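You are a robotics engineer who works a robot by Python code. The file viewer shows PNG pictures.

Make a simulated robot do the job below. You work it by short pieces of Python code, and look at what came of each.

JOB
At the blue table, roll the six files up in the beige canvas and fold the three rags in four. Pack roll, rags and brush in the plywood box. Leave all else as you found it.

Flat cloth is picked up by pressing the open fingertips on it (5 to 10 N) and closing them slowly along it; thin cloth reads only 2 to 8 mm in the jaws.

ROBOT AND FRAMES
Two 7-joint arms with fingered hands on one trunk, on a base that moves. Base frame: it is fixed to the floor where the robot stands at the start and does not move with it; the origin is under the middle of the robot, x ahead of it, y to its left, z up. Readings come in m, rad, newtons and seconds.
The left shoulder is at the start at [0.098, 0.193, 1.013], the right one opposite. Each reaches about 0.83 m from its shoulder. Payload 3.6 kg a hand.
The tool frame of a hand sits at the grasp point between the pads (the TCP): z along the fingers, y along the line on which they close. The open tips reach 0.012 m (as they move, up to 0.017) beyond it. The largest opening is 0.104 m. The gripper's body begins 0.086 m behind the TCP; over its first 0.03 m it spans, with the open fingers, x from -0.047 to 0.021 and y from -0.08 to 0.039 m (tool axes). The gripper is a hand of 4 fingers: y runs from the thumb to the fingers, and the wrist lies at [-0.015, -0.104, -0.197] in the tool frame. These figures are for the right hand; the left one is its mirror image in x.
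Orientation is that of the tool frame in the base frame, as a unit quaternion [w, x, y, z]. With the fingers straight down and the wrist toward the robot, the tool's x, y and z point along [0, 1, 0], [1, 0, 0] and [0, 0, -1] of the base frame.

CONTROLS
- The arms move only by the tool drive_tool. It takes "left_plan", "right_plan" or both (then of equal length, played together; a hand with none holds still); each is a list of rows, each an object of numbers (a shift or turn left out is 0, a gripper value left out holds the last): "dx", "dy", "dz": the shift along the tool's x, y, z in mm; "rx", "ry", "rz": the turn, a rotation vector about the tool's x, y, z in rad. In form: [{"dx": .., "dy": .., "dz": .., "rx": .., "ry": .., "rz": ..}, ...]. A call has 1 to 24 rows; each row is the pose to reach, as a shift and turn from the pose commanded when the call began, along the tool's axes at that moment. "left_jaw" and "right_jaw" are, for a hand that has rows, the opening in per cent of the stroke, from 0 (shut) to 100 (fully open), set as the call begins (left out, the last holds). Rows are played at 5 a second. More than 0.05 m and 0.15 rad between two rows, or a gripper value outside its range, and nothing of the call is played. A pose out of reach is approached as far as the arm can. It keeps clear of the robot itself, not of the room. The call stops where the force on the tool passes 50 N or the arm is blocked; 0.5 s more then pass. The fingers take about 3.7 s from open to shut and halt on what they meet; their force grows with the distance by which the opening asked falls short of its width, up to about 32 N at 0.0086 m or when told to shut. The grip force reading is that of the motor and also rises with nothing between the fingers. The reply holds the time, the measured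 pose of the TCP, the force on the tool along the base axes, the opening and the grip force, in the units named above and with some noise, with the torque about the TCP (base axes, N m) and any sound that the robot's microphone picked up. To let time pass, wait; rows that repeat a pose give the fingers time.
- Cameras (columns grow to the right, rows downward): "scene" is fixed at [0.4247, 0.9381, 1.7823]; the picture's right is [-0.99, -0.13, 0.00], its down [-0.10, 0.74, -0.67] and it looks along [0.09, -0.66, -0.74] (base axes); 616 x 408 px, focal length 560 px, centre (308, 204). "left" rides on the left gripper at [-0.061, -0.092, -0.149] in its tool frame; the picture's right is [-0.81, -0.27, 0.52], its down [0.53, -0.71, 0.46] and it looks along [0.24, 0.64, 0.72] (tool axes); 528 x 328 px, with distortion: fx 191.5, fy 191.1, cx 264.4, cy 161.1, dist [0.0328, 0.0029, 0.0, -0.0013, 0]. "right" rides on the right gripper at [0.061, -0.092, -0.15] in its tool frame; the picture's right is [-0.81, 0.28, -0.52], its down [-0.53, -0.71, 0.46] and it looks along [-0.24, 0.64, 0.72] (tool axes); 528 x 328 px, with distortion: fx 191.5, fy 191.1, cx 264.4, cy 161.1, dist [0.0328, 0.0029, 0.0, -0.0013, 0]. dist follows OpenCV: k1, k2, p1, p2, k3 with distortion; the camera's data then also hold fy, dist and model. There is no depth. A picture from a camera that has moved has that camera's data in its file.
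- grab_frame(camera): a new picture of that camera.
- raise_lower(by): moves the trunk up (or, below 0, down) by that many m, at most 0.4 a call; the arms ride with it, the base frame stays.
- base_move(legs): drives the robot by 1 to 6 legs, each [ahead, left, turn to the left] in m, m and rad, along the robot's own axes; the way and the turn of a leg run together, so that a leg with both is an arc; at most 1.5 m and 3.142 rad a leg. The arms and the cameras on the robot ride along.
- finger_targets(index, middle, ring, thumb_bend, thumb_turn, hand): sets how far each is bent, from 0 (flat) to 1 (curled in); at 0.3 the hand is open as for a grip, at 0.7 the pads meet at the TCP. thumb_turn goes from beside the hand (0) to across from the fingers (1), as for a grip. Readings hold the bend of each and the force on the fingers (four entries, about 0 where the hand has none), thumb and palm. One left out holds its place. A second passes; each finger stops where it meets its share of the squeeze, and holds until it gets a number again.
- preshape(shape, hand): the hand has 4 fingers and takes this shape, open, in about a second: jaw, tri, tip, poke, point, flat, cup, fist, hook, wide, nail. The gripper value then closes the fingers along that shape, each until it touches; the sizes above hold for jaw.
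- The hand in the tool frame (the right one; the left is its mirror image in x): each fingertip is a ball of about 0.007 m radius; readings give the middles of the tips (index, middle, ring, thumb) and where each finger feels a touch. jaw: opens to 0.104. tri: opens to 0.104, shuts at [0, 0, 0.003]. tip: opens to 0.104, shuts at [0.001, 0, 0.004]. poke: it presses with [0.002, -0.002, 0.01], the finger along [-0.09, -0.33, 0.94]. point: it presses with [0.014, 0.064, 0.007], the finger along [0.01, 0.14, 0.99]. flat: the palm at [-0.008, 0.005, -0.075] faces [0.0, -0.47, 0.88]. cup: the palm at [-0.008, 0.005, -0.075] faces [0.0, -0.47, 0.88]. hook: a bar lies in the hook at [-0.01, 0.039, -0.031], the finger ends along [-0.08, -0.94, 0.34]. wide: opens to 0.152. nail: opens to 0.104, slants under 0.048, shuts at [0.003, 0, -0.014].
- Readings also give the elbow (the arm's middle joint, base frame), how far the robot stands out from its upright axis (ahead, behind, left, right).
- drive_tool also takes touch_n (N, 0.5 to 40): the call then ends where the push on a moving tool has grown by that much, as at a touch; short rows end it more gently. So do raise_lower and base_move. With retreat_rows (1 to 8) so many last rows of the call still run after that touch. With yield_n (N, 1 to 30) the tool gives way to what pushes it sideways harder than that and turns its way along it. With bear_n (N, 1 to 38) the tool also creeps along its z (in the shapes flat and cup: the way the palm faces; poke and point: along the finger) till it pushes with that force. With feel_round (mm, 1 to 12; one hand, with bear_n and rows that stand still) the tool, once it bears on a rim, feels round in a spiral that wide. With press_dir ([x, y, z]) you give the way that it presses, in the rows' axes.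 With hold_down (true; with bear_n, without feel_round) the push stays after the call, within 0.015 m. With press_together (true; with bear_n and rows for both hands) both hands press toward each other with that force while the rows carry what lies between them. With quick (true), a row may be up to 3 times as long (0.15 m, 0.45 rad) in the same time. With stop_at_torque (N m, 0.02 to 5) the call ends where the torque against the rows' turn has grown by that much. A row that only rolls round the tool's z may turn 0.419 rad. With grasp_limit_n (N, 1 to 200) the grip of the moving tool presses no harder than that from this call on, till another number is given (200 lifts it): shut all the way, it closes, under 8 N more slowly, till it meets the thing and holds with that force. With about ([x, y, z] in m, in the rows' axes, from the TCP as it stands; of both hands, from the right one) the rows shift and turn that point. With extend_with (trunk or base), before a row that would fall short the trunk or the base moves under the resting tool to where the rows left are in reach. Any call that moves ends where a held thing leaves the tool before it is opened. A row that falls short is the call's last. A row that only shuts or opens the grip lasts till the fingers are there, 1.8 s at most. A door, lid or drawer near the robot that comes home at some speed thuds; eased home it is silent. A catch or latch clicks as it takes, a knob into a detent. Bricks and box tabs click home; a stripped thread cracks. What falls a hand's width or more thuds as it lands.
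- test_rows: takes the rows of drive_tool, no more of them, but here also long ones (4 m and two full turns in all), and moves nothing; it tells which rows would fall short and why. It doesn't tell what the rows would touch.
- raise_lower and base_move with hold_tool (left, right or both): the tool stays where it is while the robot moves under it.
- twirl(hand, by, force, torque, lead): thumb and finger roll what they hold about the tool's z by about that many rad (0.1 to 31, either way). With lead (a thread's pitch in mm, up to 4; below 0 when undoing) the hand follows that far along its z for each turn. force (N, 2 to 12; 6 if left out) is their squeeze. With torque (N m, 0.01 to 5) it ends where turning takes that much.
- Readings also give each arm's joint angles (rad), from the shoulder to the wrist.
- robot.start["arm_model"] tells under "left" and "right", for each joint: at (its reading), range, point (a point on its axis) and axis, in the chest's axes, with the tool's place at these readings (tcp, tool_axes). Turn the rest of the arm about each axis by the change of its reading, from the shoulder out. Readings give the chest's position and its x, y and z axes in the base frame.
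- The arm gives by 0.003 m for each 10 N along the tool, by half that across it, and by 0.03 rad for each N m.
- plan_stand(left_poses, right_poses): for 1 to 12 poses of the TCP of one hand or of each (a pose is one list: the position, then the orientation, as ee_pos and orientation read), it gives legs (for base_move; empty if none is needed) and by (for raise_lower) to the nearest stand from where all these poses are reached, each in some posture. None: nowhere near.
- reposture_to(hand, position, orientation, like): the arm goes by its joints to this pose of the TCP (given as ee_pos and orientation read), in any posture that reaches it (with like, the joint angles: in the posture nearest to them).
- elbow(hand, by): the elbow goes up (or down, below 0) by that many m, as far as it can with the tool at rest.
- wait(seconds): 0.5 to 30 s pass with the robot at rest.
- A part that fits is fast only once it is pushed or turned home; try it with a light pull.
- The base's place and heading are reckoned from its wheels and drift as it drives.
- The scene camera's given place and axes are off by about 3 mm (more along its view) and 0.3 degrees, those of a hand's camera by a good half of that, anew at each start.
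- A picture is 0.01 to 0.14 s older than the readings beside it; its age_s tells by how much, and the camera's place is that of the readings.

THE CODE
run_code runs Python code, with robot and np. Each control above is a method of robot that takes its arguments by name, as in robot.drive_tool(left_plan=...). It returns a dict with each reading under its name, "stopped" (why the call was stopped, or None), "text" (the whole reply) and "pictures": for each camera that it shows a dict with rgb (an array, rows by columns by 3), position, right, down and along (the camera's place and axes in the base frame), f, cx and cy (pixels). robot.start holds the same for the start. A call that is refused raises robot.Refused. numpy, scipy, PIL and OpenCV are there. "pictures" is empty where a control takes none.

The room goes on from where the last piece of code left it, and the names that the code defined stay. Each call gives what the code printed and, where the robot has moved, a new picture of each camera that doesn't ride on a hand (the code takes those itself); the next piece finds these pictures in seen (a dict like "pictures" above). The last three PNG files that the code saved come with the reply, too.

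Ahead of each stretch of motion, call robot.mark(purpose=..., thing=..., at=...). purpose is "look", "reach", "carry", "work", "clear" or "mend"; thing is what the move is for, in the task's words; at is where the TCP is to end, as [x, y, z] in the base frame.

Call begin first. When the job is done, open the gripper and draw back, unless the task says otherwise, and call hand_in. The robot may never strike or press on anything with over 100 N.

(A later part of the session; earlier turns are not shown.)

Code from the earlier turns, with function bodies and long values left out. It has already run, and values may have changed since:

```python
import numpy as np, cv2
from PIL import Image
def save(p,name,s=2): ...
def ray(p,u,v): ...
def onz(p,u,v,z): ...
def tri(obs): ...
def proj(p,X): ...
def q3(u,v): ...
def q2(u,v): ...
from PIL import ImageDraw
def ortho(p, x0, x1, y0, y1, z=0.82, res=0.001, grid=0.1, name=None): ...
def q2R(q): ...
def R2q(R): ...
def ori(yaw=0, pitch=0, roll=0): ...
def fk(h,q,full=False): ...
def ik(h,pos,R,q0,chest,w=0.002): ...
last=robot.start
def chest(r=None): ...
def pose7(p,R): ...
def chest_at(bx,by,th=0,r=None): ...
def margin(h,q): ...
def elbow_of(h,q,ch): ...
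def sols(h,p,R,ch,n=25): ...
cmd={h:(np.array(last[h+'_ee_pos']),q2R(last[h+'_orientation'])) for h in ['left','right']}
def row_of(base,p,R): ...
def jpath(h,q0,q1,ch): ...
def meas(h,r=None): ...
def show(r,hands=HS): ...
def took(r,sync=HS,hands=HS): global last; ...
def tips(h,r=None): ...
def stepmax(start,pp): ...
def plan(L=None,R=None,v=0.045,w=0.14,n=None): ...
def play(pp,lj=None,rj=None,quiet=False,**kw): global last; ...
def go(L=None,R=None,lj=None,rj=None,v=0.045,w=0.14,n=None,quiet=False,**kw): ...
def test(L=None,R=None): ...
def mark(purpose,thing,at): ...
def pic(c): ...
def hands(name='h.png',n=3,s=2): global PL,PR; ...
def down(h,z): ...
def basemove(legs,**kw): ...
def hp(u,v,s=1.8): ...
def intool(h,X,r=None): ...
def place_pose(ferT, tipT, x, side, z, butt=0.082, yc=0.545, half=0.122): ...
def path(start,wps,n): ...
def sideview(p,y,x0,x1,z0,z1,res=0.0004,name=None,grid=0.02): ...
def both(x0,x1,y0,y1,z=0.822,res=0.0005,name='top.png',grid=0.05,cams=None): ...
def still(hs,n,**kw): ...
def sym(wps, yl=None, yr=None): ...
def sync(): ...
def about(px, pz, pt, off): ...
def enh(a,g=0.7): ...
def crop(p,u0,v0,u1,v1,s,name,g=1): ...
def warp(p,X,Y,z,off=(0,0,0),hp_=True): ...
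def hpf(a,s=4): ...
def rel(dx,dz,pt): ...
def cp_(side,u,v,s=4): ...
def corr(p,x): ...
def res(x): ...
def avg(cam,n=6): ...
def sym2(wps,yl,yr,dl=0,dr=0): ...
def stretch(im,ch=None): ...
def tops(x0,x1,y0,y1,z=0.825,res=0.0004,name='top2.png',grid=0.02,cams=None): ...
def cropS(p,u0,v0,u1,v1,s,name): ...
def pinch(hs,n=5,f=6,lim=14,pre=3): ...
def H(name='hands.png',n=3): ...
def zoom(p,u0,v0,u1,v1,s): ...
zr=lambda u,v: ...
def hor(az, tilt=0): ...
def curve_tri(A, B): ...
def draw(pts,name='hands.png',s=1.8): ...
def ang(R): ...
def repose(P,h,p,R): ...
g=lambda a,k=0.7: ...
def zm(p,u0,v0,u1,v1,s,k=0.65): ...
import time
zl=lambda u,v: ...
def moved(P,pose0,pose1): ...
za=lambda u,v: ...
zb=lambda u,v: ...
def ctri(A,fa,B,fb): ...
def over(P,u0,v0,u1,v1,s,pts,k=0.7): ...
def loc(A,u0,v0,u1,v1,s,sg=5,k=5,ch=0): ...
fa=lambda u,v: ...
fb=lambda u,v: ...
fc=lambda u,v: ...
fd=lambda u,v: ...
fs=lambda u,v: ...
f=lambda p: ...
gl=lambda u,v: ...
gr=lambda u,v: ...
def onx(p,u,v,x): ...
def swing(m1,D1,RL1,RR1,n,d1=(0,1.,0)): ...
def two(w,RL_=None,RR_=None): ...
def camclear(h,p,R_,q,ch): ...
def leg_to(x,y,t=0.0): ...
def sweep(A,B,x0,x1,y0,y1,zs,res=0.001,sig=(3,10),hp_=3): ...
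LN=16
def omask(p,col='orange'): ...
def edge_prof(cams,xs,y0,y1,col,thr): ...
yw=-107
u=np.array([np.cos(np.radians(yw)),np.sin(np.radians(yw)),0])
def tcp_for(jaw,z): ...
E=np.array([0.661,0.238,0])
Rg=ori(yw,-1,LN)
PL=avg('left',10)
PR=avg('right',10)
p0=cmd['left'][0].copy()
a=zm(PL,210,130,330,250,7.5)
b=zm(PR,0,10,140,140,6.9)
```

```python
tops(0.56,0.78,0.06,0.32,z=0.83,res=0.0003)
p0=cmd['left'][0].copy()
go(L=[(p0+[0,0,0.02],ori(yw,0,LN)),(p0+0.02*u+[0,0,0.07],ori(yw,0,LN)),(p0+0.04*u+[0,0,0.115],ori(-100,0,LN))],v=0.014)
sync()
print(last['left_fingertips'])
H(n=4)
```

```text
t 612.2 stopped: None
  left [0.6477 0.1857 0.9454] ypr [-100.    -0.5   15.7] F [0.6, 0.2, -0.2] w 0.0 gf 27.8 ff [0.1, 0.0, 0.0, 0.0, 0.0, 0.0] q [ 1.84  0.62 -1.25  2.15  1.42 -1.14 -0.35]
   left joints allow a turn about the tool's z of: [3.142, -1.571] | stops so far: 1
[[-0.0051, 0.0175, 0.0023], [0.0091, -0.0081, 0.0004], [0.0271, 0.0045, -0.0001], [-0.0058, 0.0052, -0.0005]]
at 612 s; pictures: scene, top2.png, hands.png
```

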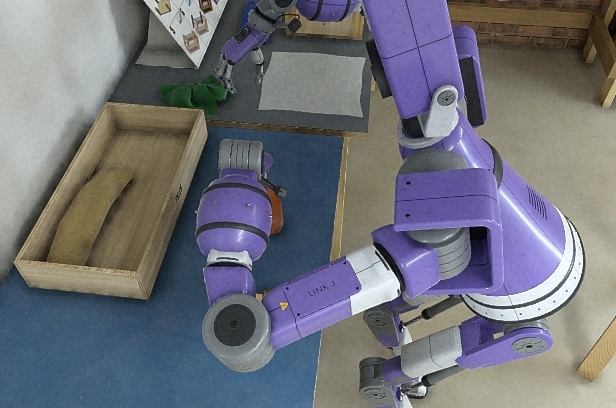

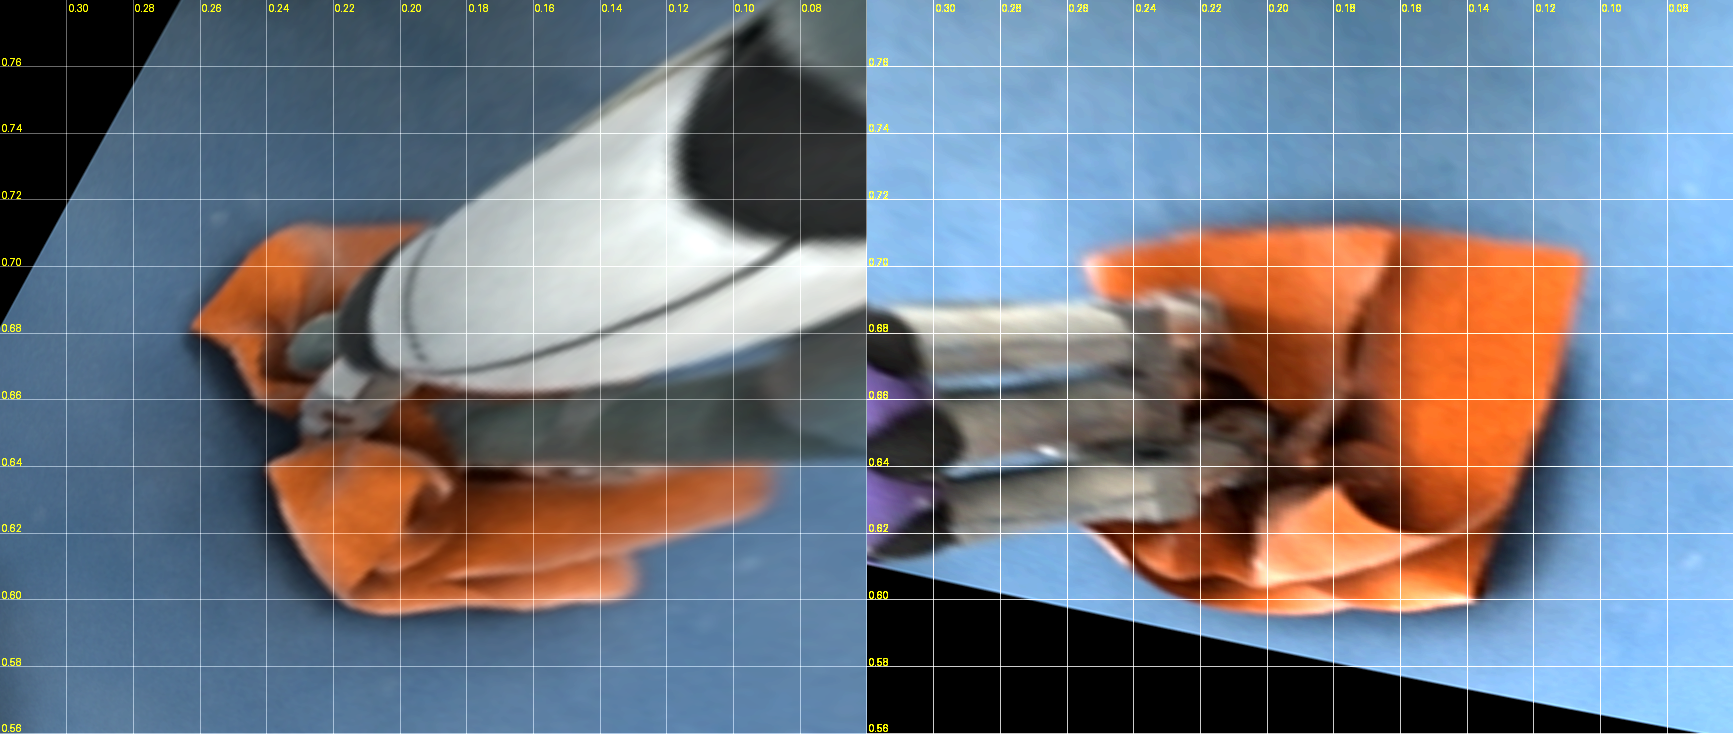

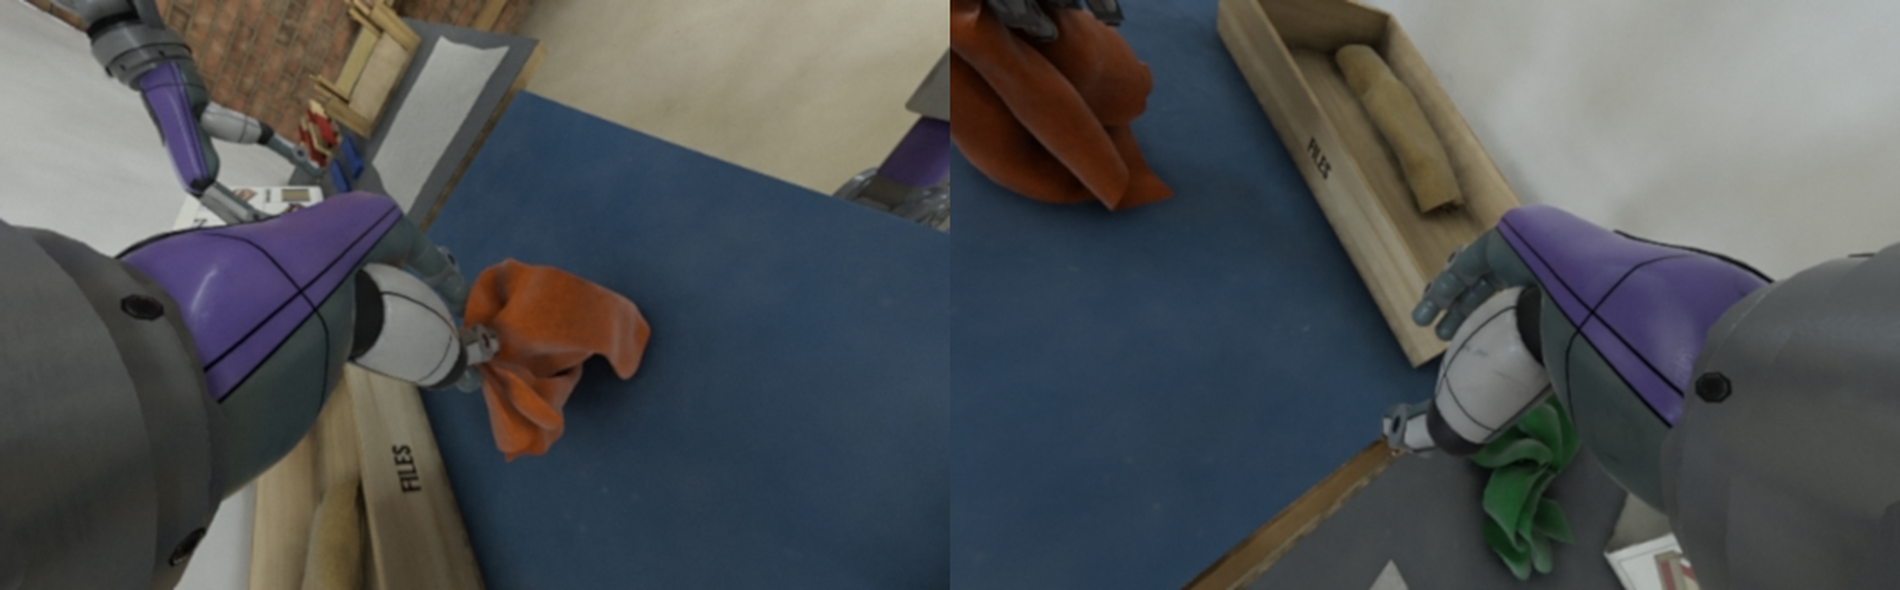

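```python
import linecache,re
keys=sorted([k for k in linecache.cache if re.fullmatch(r'code\d+',k)],key=lambda k:int(k[4:]))
print(len(keys),keys[0],keys[-1])
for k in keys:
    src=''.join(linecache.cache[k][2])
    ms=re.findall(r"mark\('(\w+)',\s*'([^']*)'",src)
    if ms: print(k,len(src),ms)
```

```text
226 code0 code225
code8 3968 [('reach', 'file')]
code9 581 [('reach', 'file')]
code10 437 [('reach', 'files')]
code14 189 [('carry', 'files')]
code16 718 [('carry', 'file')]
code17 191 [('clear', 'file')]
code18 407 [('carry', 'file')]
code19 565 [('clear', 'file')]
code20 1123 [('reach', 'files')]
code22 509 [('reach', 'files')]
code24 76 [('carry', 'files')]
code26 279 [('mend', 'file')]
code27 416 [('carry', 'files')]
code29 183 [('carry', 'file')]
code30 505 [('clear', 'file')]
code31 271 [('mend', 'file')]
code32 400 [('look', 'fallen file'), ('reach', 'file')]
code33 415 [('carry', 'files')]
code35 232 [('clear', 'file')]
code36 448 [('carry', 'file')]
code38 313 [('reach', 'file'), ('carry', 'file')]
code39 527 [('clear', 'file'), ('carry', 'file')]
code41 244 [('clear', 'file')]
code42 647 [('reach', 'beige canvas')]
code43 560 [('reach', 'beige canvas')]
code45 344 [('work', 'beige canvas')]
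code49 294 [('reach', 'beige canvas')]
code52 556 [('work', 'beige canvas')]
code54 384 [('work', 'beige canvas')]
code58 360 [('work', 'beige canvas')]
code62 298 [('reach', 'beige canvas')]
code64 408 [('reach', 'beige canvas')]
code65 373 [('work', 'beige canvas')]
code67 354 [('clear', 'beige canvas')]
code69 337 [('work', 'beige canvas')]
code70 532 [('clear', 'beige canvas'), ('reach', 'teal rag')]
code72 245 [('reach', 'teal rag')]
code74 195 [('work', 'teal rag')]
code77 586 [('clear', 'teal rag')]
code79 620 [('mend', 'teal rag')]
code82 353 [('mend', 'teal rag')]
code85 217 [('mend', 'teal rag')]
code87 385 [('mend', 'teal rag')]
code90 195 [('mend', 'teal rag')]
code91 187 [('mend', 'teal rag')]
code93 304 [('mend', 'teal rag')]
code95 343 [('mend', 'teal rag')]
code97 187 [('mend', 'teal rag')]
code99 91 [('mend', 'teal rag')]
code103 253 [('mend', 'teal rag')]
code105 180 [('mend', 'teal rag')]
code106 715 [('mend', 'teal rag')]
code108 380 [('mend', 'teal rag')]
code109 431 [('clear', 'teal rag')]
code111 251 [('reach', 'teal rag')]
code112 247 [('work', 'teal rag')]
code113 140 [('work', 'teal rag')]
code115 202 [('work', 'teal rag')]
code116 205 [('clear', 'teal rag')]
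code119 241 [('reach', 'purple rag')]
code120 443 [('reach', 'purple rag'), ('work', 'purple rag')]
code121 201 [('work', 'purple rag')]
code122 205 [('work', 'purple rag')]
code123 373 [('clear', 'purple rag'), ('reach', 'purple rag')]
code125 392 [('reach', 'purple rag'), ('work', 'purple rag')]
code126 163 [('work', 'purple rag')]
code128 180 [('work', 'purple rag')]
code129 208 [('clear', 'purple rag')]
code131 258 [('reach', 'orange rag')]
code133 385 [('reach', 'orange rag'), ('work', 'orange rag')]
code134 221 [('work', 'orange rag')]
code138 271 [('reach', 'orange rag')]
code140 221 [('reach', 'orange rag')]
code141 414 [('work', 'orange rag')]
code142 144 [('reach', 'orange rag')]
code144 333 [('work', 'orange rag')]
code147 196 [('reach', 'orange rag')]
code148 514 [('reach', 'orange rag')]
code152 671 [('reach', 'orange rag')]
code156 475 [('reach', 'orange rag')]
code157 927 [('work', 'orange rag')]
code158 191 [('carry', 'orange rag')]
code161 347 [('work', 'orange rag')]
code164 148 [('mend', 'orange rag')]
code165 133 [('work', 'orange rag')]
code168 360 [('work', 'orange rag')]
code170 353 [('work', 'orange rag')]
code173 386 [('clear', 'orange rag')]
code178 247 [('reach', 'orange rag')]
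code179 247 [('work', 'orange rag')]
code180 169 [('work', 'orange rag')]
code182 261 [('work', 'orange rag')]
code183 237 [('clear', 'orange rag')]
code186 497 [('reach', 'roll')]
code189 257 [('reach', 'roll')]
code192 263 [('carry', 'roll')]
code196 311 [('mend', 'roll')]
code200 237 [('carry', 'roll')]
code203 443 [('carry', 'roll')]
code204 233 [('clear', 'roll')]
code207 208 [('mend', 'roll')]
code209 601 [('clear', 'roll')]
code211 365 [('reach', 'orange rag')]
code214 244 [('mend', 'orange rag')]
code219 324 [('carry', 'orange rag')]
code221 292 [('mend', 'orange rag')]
at 612 s; pictures: none, as the robot has not moved
```

```python
Lw=[((0.66,0.19,1.05),ori(-92,3,10)),((0.70,0.21,1.17),ori(-70,12,3)),((0.73,0.22,1.25),ori(-55,20,0))]
Rw=[((0.72,-0.08,0.995),ori(25,0,25)),((0.725,-0.02,1.0),ori(12,0,55)),((0.73,0.05,1.01),ori(5,0,72))]
test(L=Lw,R=Rw)
mark('mend','orange rag',Lw[-1][0])
go(L=Lw,R=Rw,v=0.03,rj=30)
for _ in range(2): time.sleep(2.3);PR=avg('right',1)
H(n=5)
S=avg('scene',5)
Image.fromarray(zm(PR,0,40,330,328,5,0.5)).save('zr.png')
```

```text
every row is in reach
t 615.8 stopped: None
  left [0.7297 0.2209 1.2506] ypr [-54.9  20.   -0.1] F [0.5, 0.5, -0.1] w 0.0 gf 27.5 ff [0.0, 0.0, 0.1, 0.1, 0.0, 0.1] q [ 2.33  0.61 -0.95  1.74  1.64 -1.31  0.3 ]
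  right [0.73   0.0491 1.0104] ypr [ 4.9 -0.1 72.1] F [0.2, -0.1, -0.6] w 0.0318 gf 0.0 ff [0.0, 0.0, 0.0, 0.1, 0.0, 0.0] q [ 1.44  1.38 -1.08  1.95  2.62 -0.46  0.08]
   left joints allow a turn about the tool's z of: [1.571, -2.443] | right joints allow a turn about the tool's z of: [0.0, -2.269] | stops so far: 1
at 616 s; pictures: scene, hands.png, zr.png
```

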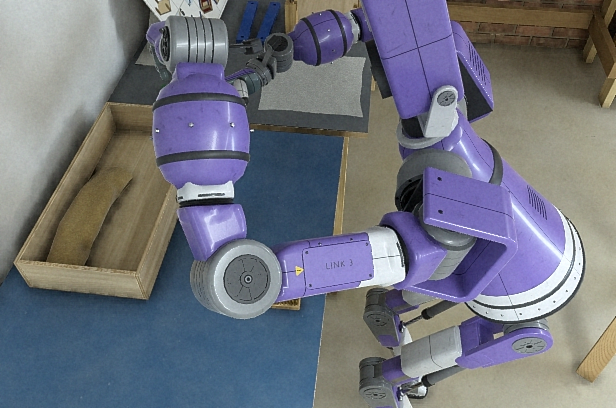

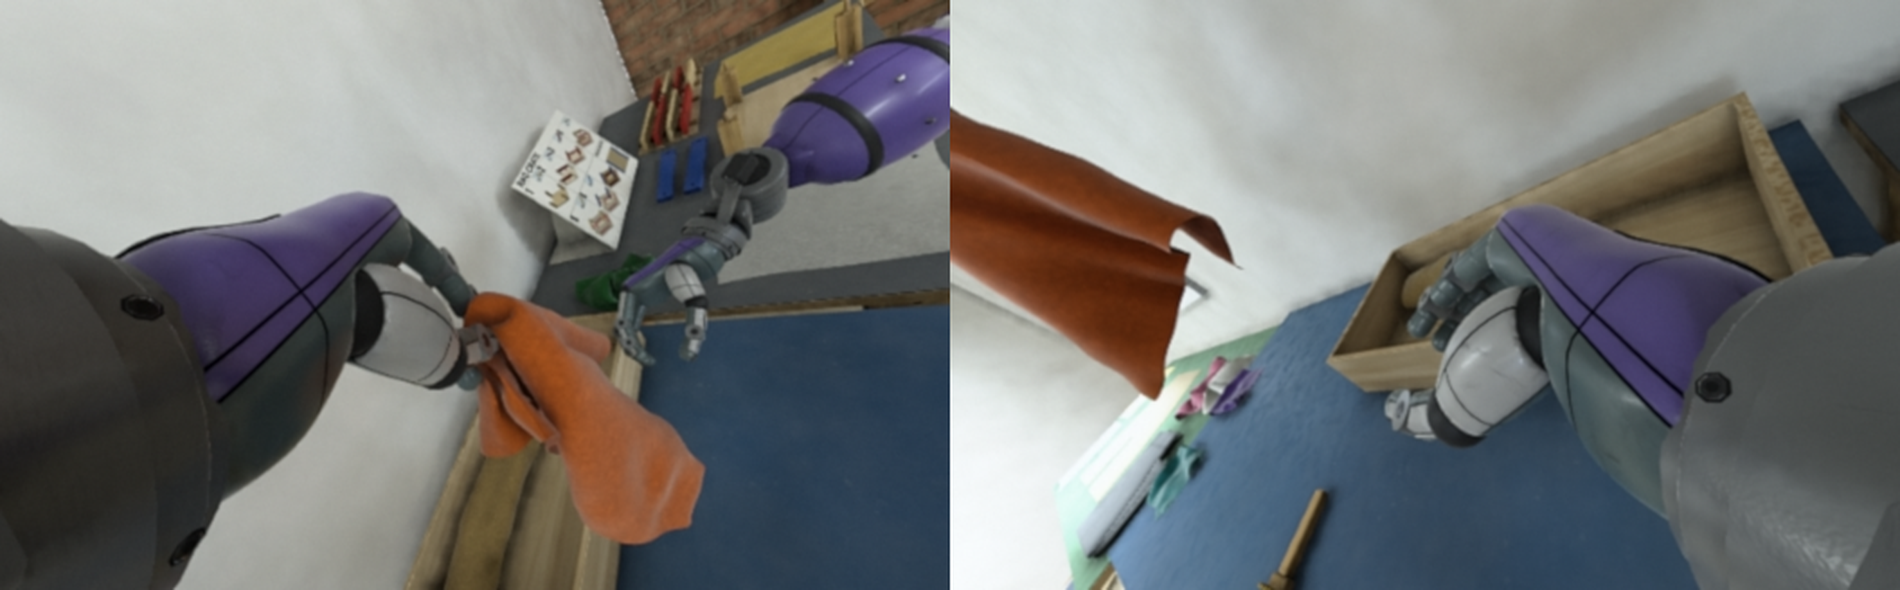

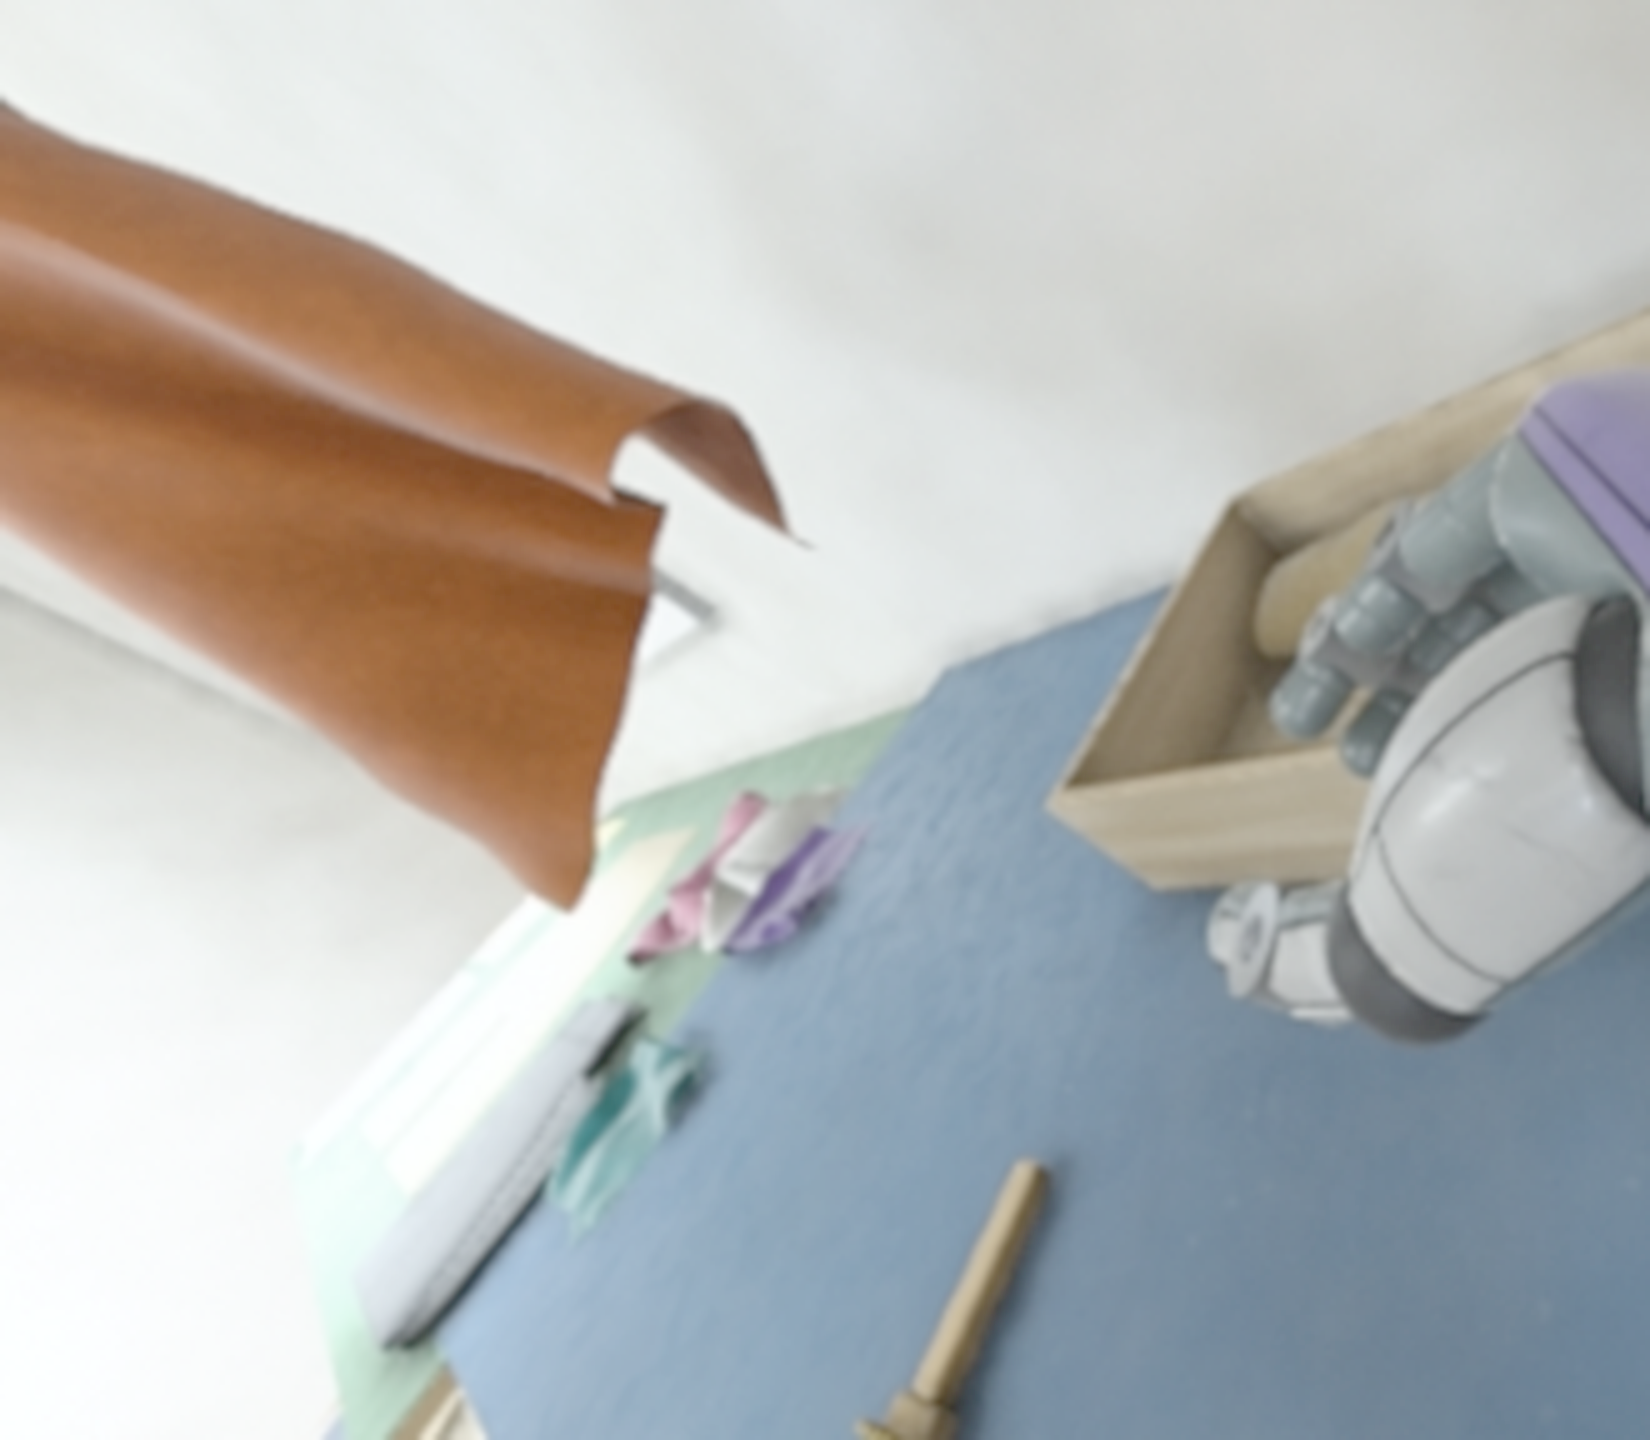

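```python
PL=avg('left',10);PR=avg('right',10)
ptsR={'A':(1242,268),'B':(1160,398),'C':(1190,253),'D':(1170,247),'E':(1214,220)}
s_=7;u0,v0=240,150
im=Image.fromarray(zm(PL,u0,v0,410,320,s_,0.7));dr=ImageDraw.Draw(im)
for n_,uv in ptsR.items():
    o,d=ray(*hp(*uv));P=np.array([o+d*t for t in np.arange(0.15,0.45,0.02)]);q,dd=proj(PL,P);q=(q-[u0,v0]+.5)*s_
    dr.line([tuple(x) for x in q],fill=(0,255,255))
    for x,p_,t in zip(q,P,np.arange(0.15,0.45,0.02)): dr.text(tuple(x),'%s%.2f'%(n_,t),fill=(0,0,255))
    print(n_,o.round(3),d.round(3))
im.save('z.png')
```

```text
A [ 0.651 -0.083  1.113] [ 0.405  0.911 -0.078]
B [ 0.651 -0.083  1.113] [ 0.088  0.985 -0.148]
C [ 0.651 -0.083  1.113] [0.365 0.931 0.023]
D [ 0.651 -0.083  1.113] [0.35  0.935 0.058]
E [ 0.651 -0.083  1.113] [0.45  0.892 0.04 ]
at 616 s; pictures: z.png
```

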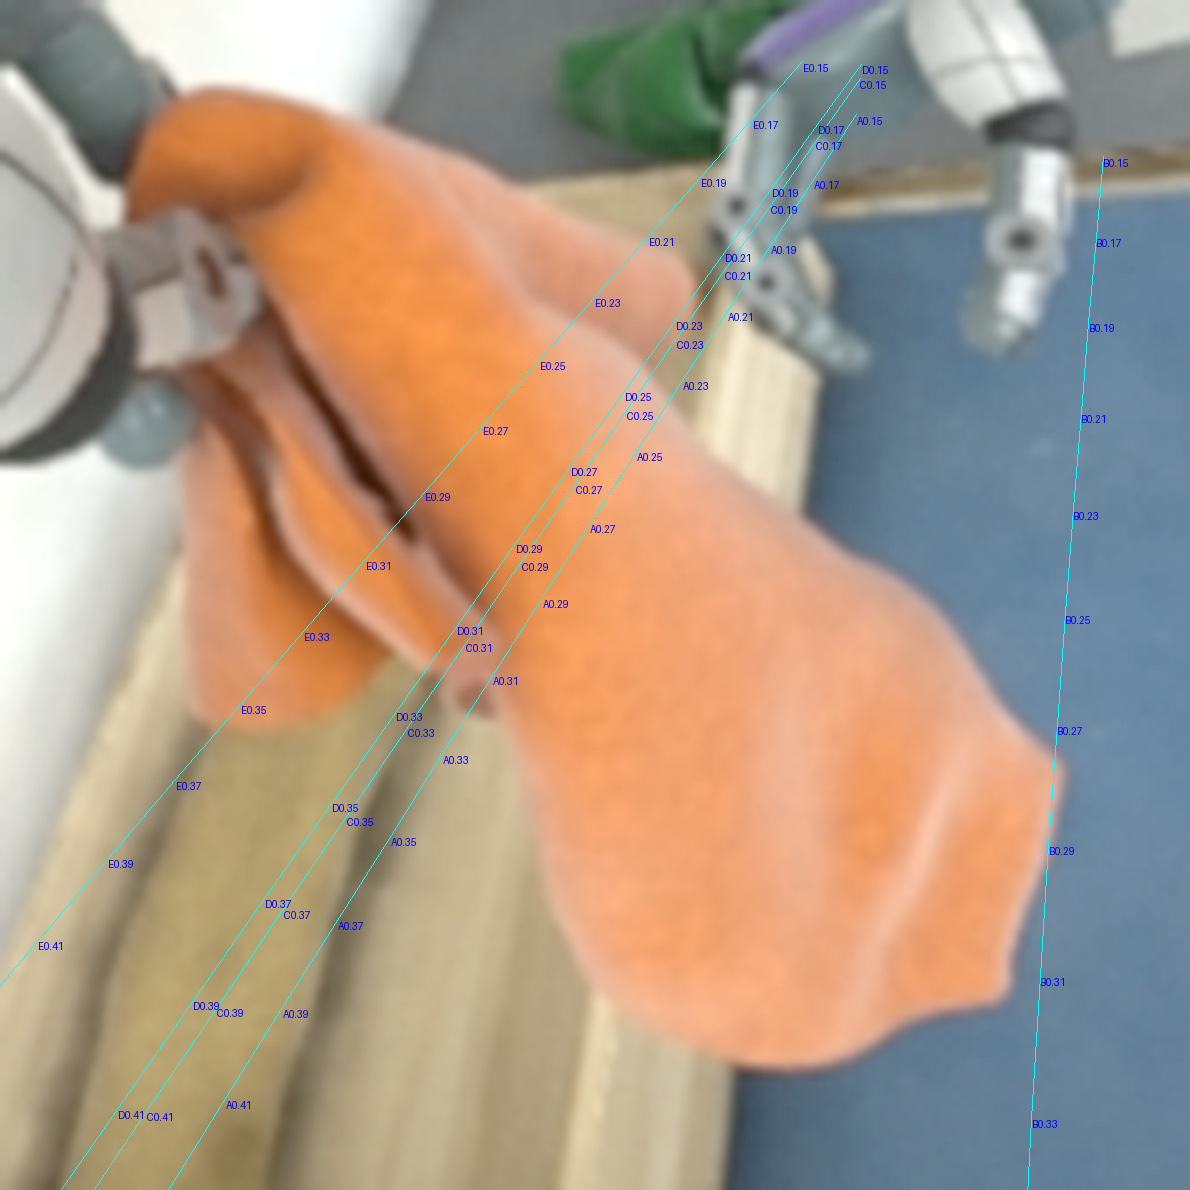

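```python
PRa=PR;Aa=hp(1242,268);Ea=hp(1214,220);Ba=hp(1160,398);Ca=hp(1190,253)
Rg=ori(0,0,80)
Rw=[((0.742,0.055,1.09),Rg)]
test(R=Rw)
go(R=Rw,v=0.025)
H(n=6)
Image.fromarray(zm(PR,60,40,330,300,5.5,0.5)).save('zr.png')
```

```text
every row is in reach
t 618.1 stopped: None
  right [0.742  0.0546 1.0906] ypr [ 0.1 -0.1 80. ] F [0.3, -0.1, -0.5] w 0.0318 gf 0.0 ff [0.0, 0.1, 0.0, 0.0, 0.0, 0.1] q [ 1.55  1.4  -1.03  2.02  2.58 -0.37  0.35]
   right joints allow a turn about the tool's z of: [0.0, 0.0] | stops so far: 1
at 618 s; pictures: scene, hands.png, zr.png
```

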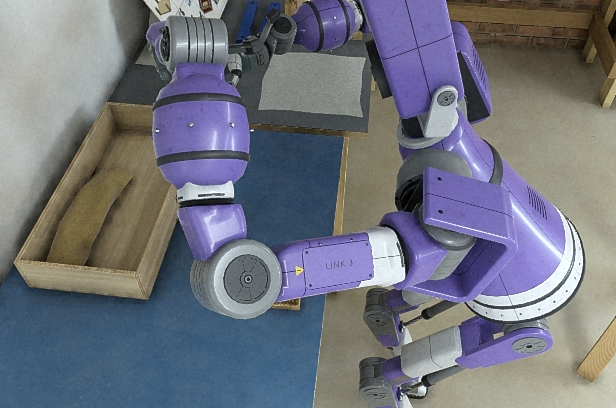

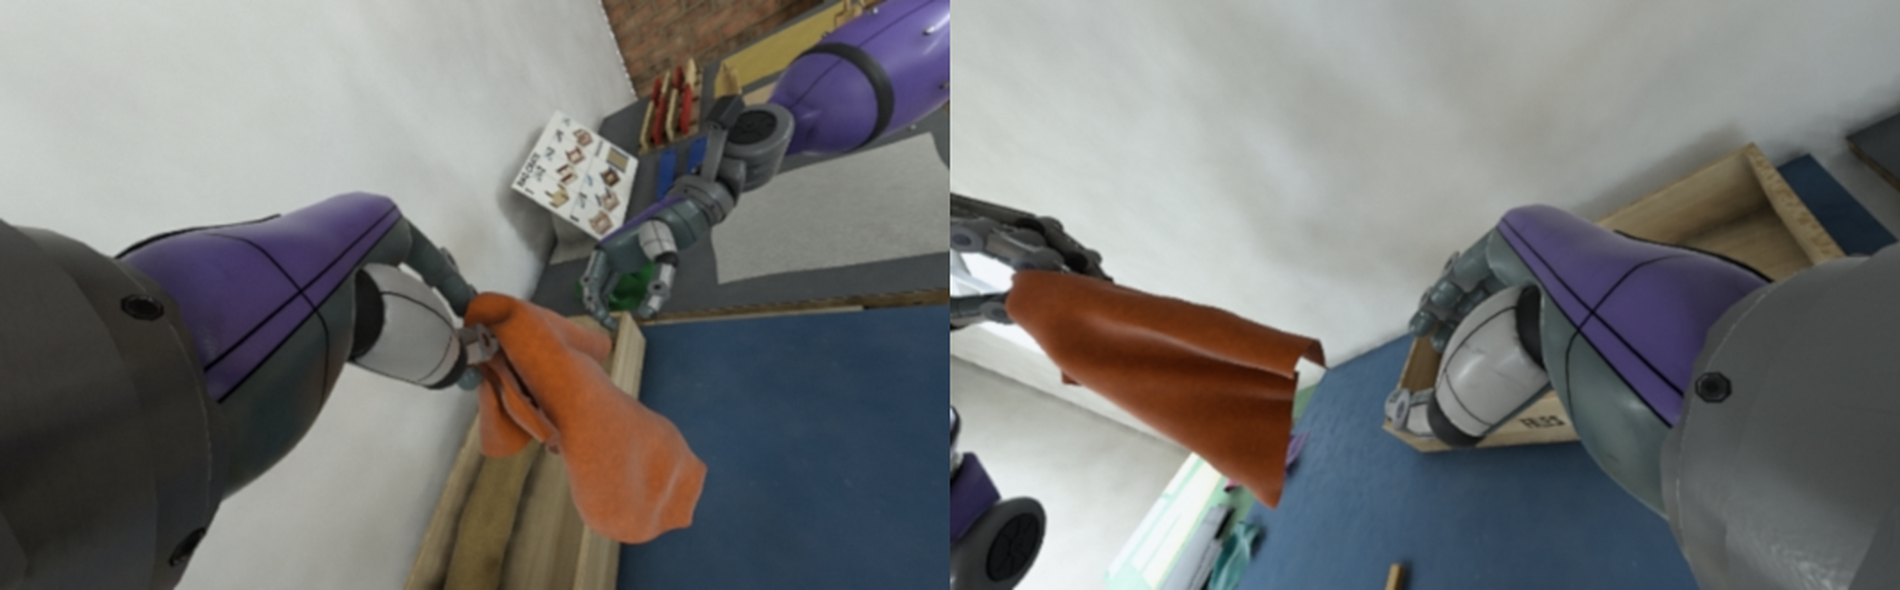

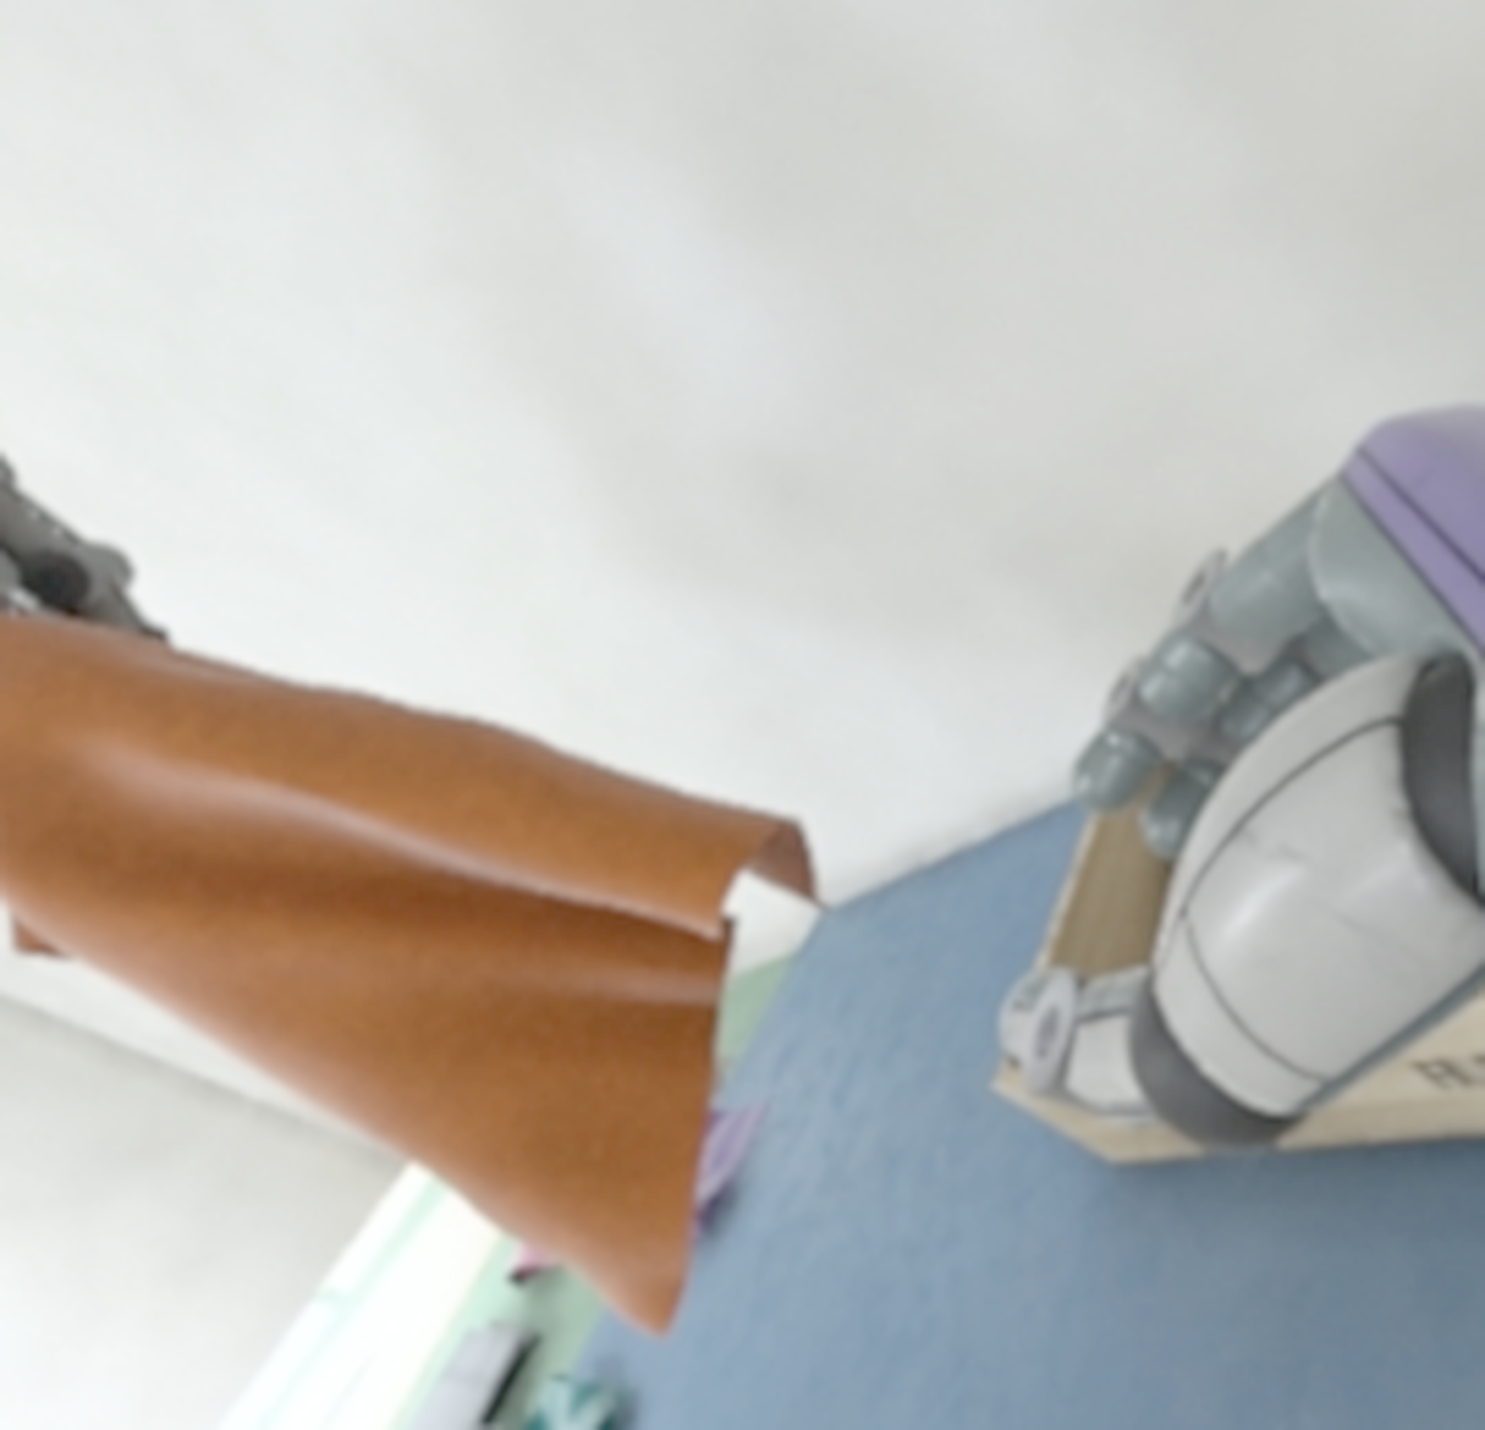

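```python
def zp(P,x,y,u0,v0,s): return (P,u0+x/s-.5,v0+y/s-.5)
za=lambda x,y: zp(PRa,x,y,0,40,5); zb=lambda x,y: zp(PR,x,y,60,40,5.5)
for n_,a,b in [('A',(800,540),(820,908)),('B',(568,910),(663,1335)),('D',(615,500),(718,936)),('E',(715,402),(790,818)),('C2',(652,580),(716,985))]:
    x,e=tri([za(*a),zb(*b)]);print(n_,x.round(3),e,round(float(np.linalg.norm(x-cmd['left'][0])),3), (proj(PL,x[None])[0][0]*1.8).round())
```

```text
A [0.762 0.171 1.094] [0.0007, 0.0007] 0.166 [578. 410.]
B [0.672 0.186 1.075] [0.0008, 0.0008] 0.188 [706. 458.]
D [0.727 0.126 1.124] [0.0005, 0.0005] 0.157 [613. 346.]
E [0.752 0.12  1.126] [0.0, 0.0] 0.161 [585. 341.]
C2 [0.73  0.161 1.11 ] [0.0007, 0.0007] 0.152 [608. 392.]
at 618 s; pictures: none, as the robot has not moved
```

```python
Rg=ori(-4,0,90);pg=np.array([0.760,0.162,1.109])
Rw=[((0.752,0.11,1.078),ori(-2,0,87)),((0.7595,0.15,1.088),Rg),(pg,Rg)]
test(R=Rw)
go(R=Rw,rj=34,v=0.014)
H(n=4)
Image.fromarray(zm(PR,160,120,330,290,7,0.5)).save('zr.png')
```

```text
every row is in reach
t 620.5 stopped: None
  right [0.7604 0.1615 1.1091] ypr [-4.2 -0.1 90.1] F [0.5, -0.1, -0.4] w 0.0352 gf 0.2 ff [0.0, 0.0, 0.0, 0.1, 0.0, 0.0] q [ 2.03  1.17 -1.61  2.14  2.5   0.15  0.56]
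   right joints allow a turn about the tool's z of: [2.793, -0.175] | stops so far: 1
at 622 s; pictures: scene, hands.png, zr.png
```

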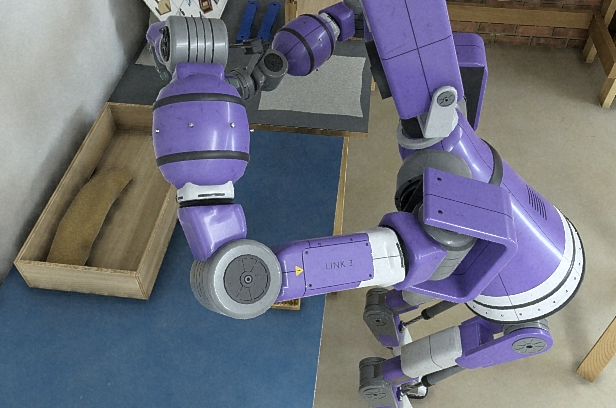

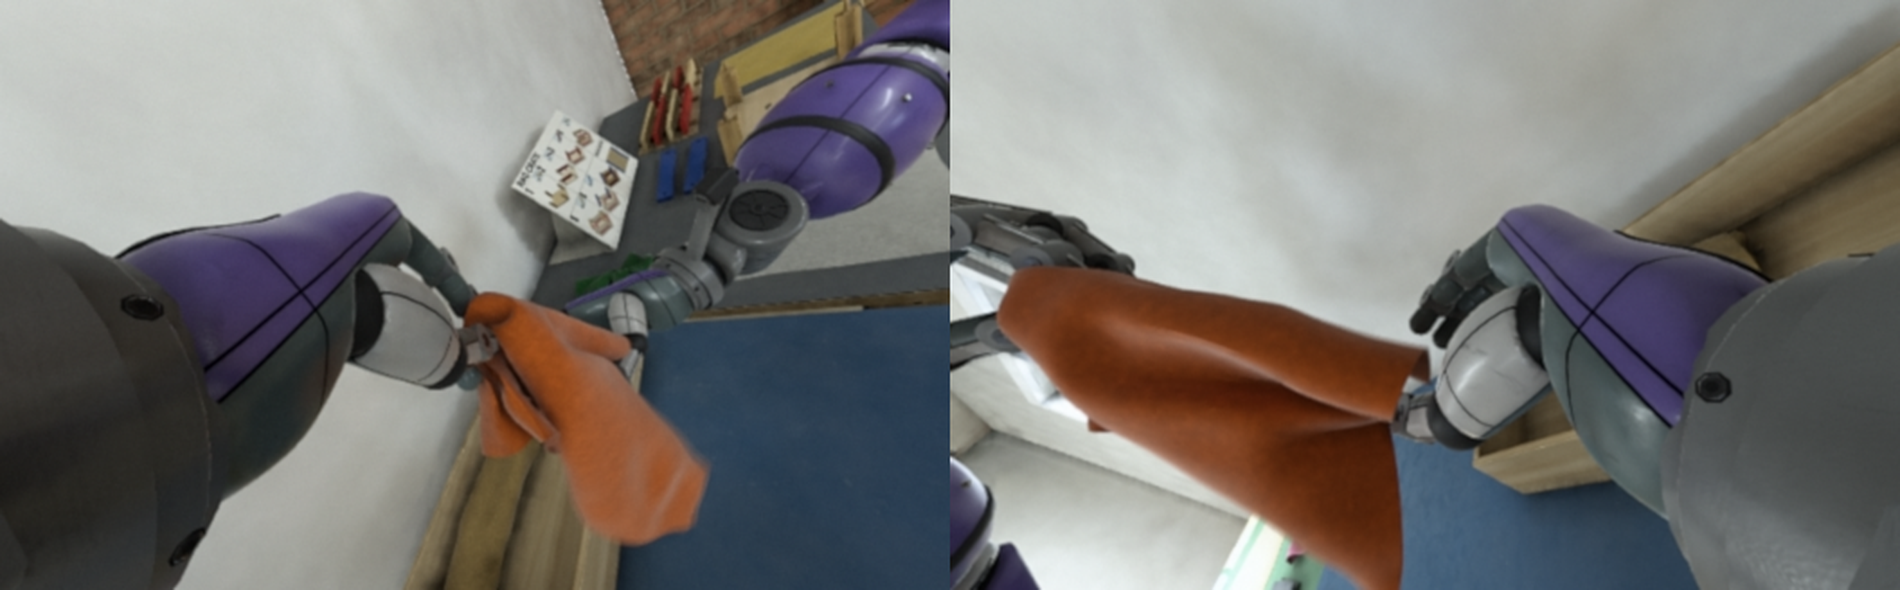

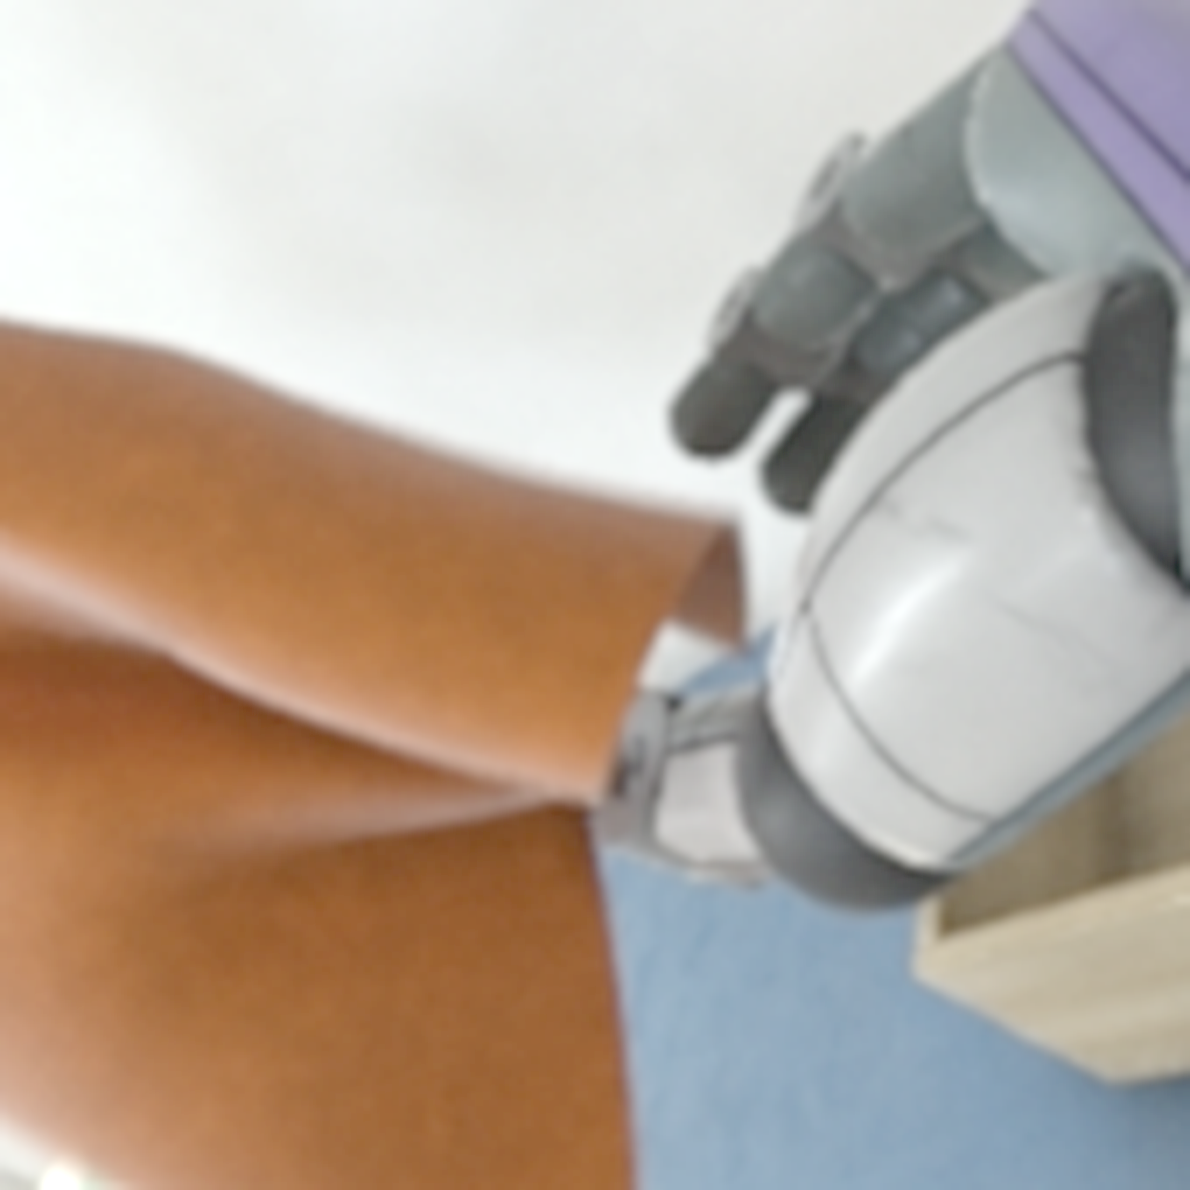

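```python
PL=avg('left',6);PR=avg('right',6)
Image.fromarray(np.hstack([zm(PR,220,165,300,245,11,0.5),zm(PL,295,150,375,230,11,0.6)])).save('z.png')
zc=lambda x,y: zp(PR,x,y,160,120,7)
for n_,uv in dict(E=(730,520),side1=(672,622),side2=(738,648),bot=(748,600),D=(600,800)).items():
    o,d=ray(*zc(*uv));print(n_,[(o+d*(x-o[0])/d[0]).round(3) for x in (0.725,0.735,0.745,0.755)])
print((proj(PR,np.array([pg,[0.762,0.171,1.094]]))[0]-[160,120]+.5)*7)
print(tri([zc(600,800),hp(631,349)]))
```

```text
E [array([0.725, 0.104, 1.131]), array([0.735, 0.117, 1.125]), array([0.745, 0.13 , 1.119]), array([0.755, 0.143, 1.114])]
side1 [array([0.725, 0.122, 1.126]), array([0.735, 0.138, 1.119]), array([0.745, 0.154, 1.113]), array([0.755, 0.17 , 1.106])]
side2 [array([0.725, 0.12 , 1.119]), array([0.735, 0.136, 1.112]), array([0.745, 0.152, 1.104]), array([0.755, 0.167, 1.097])]
bot [array([0.725, 0.113, 1.123]), array([0.735, 0.127, 1.116]), array([0.745, 0.142, 1.109]), array([0.755, 0.156, 1.103])]
D [array([0.725, 0.163, 1.111]), array([0.735, 0.185, 1.102]), array([0.745, 0.207, 1.094]), array([0.755, 0.229, 1.085])]
[[694.4132 561.7315]
 [751.0374 623.8957]]
(array([0.7106, 0.1293, 1.1247]), [0.0008, 0.0008])
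at 622 s; pictures: z.png
```

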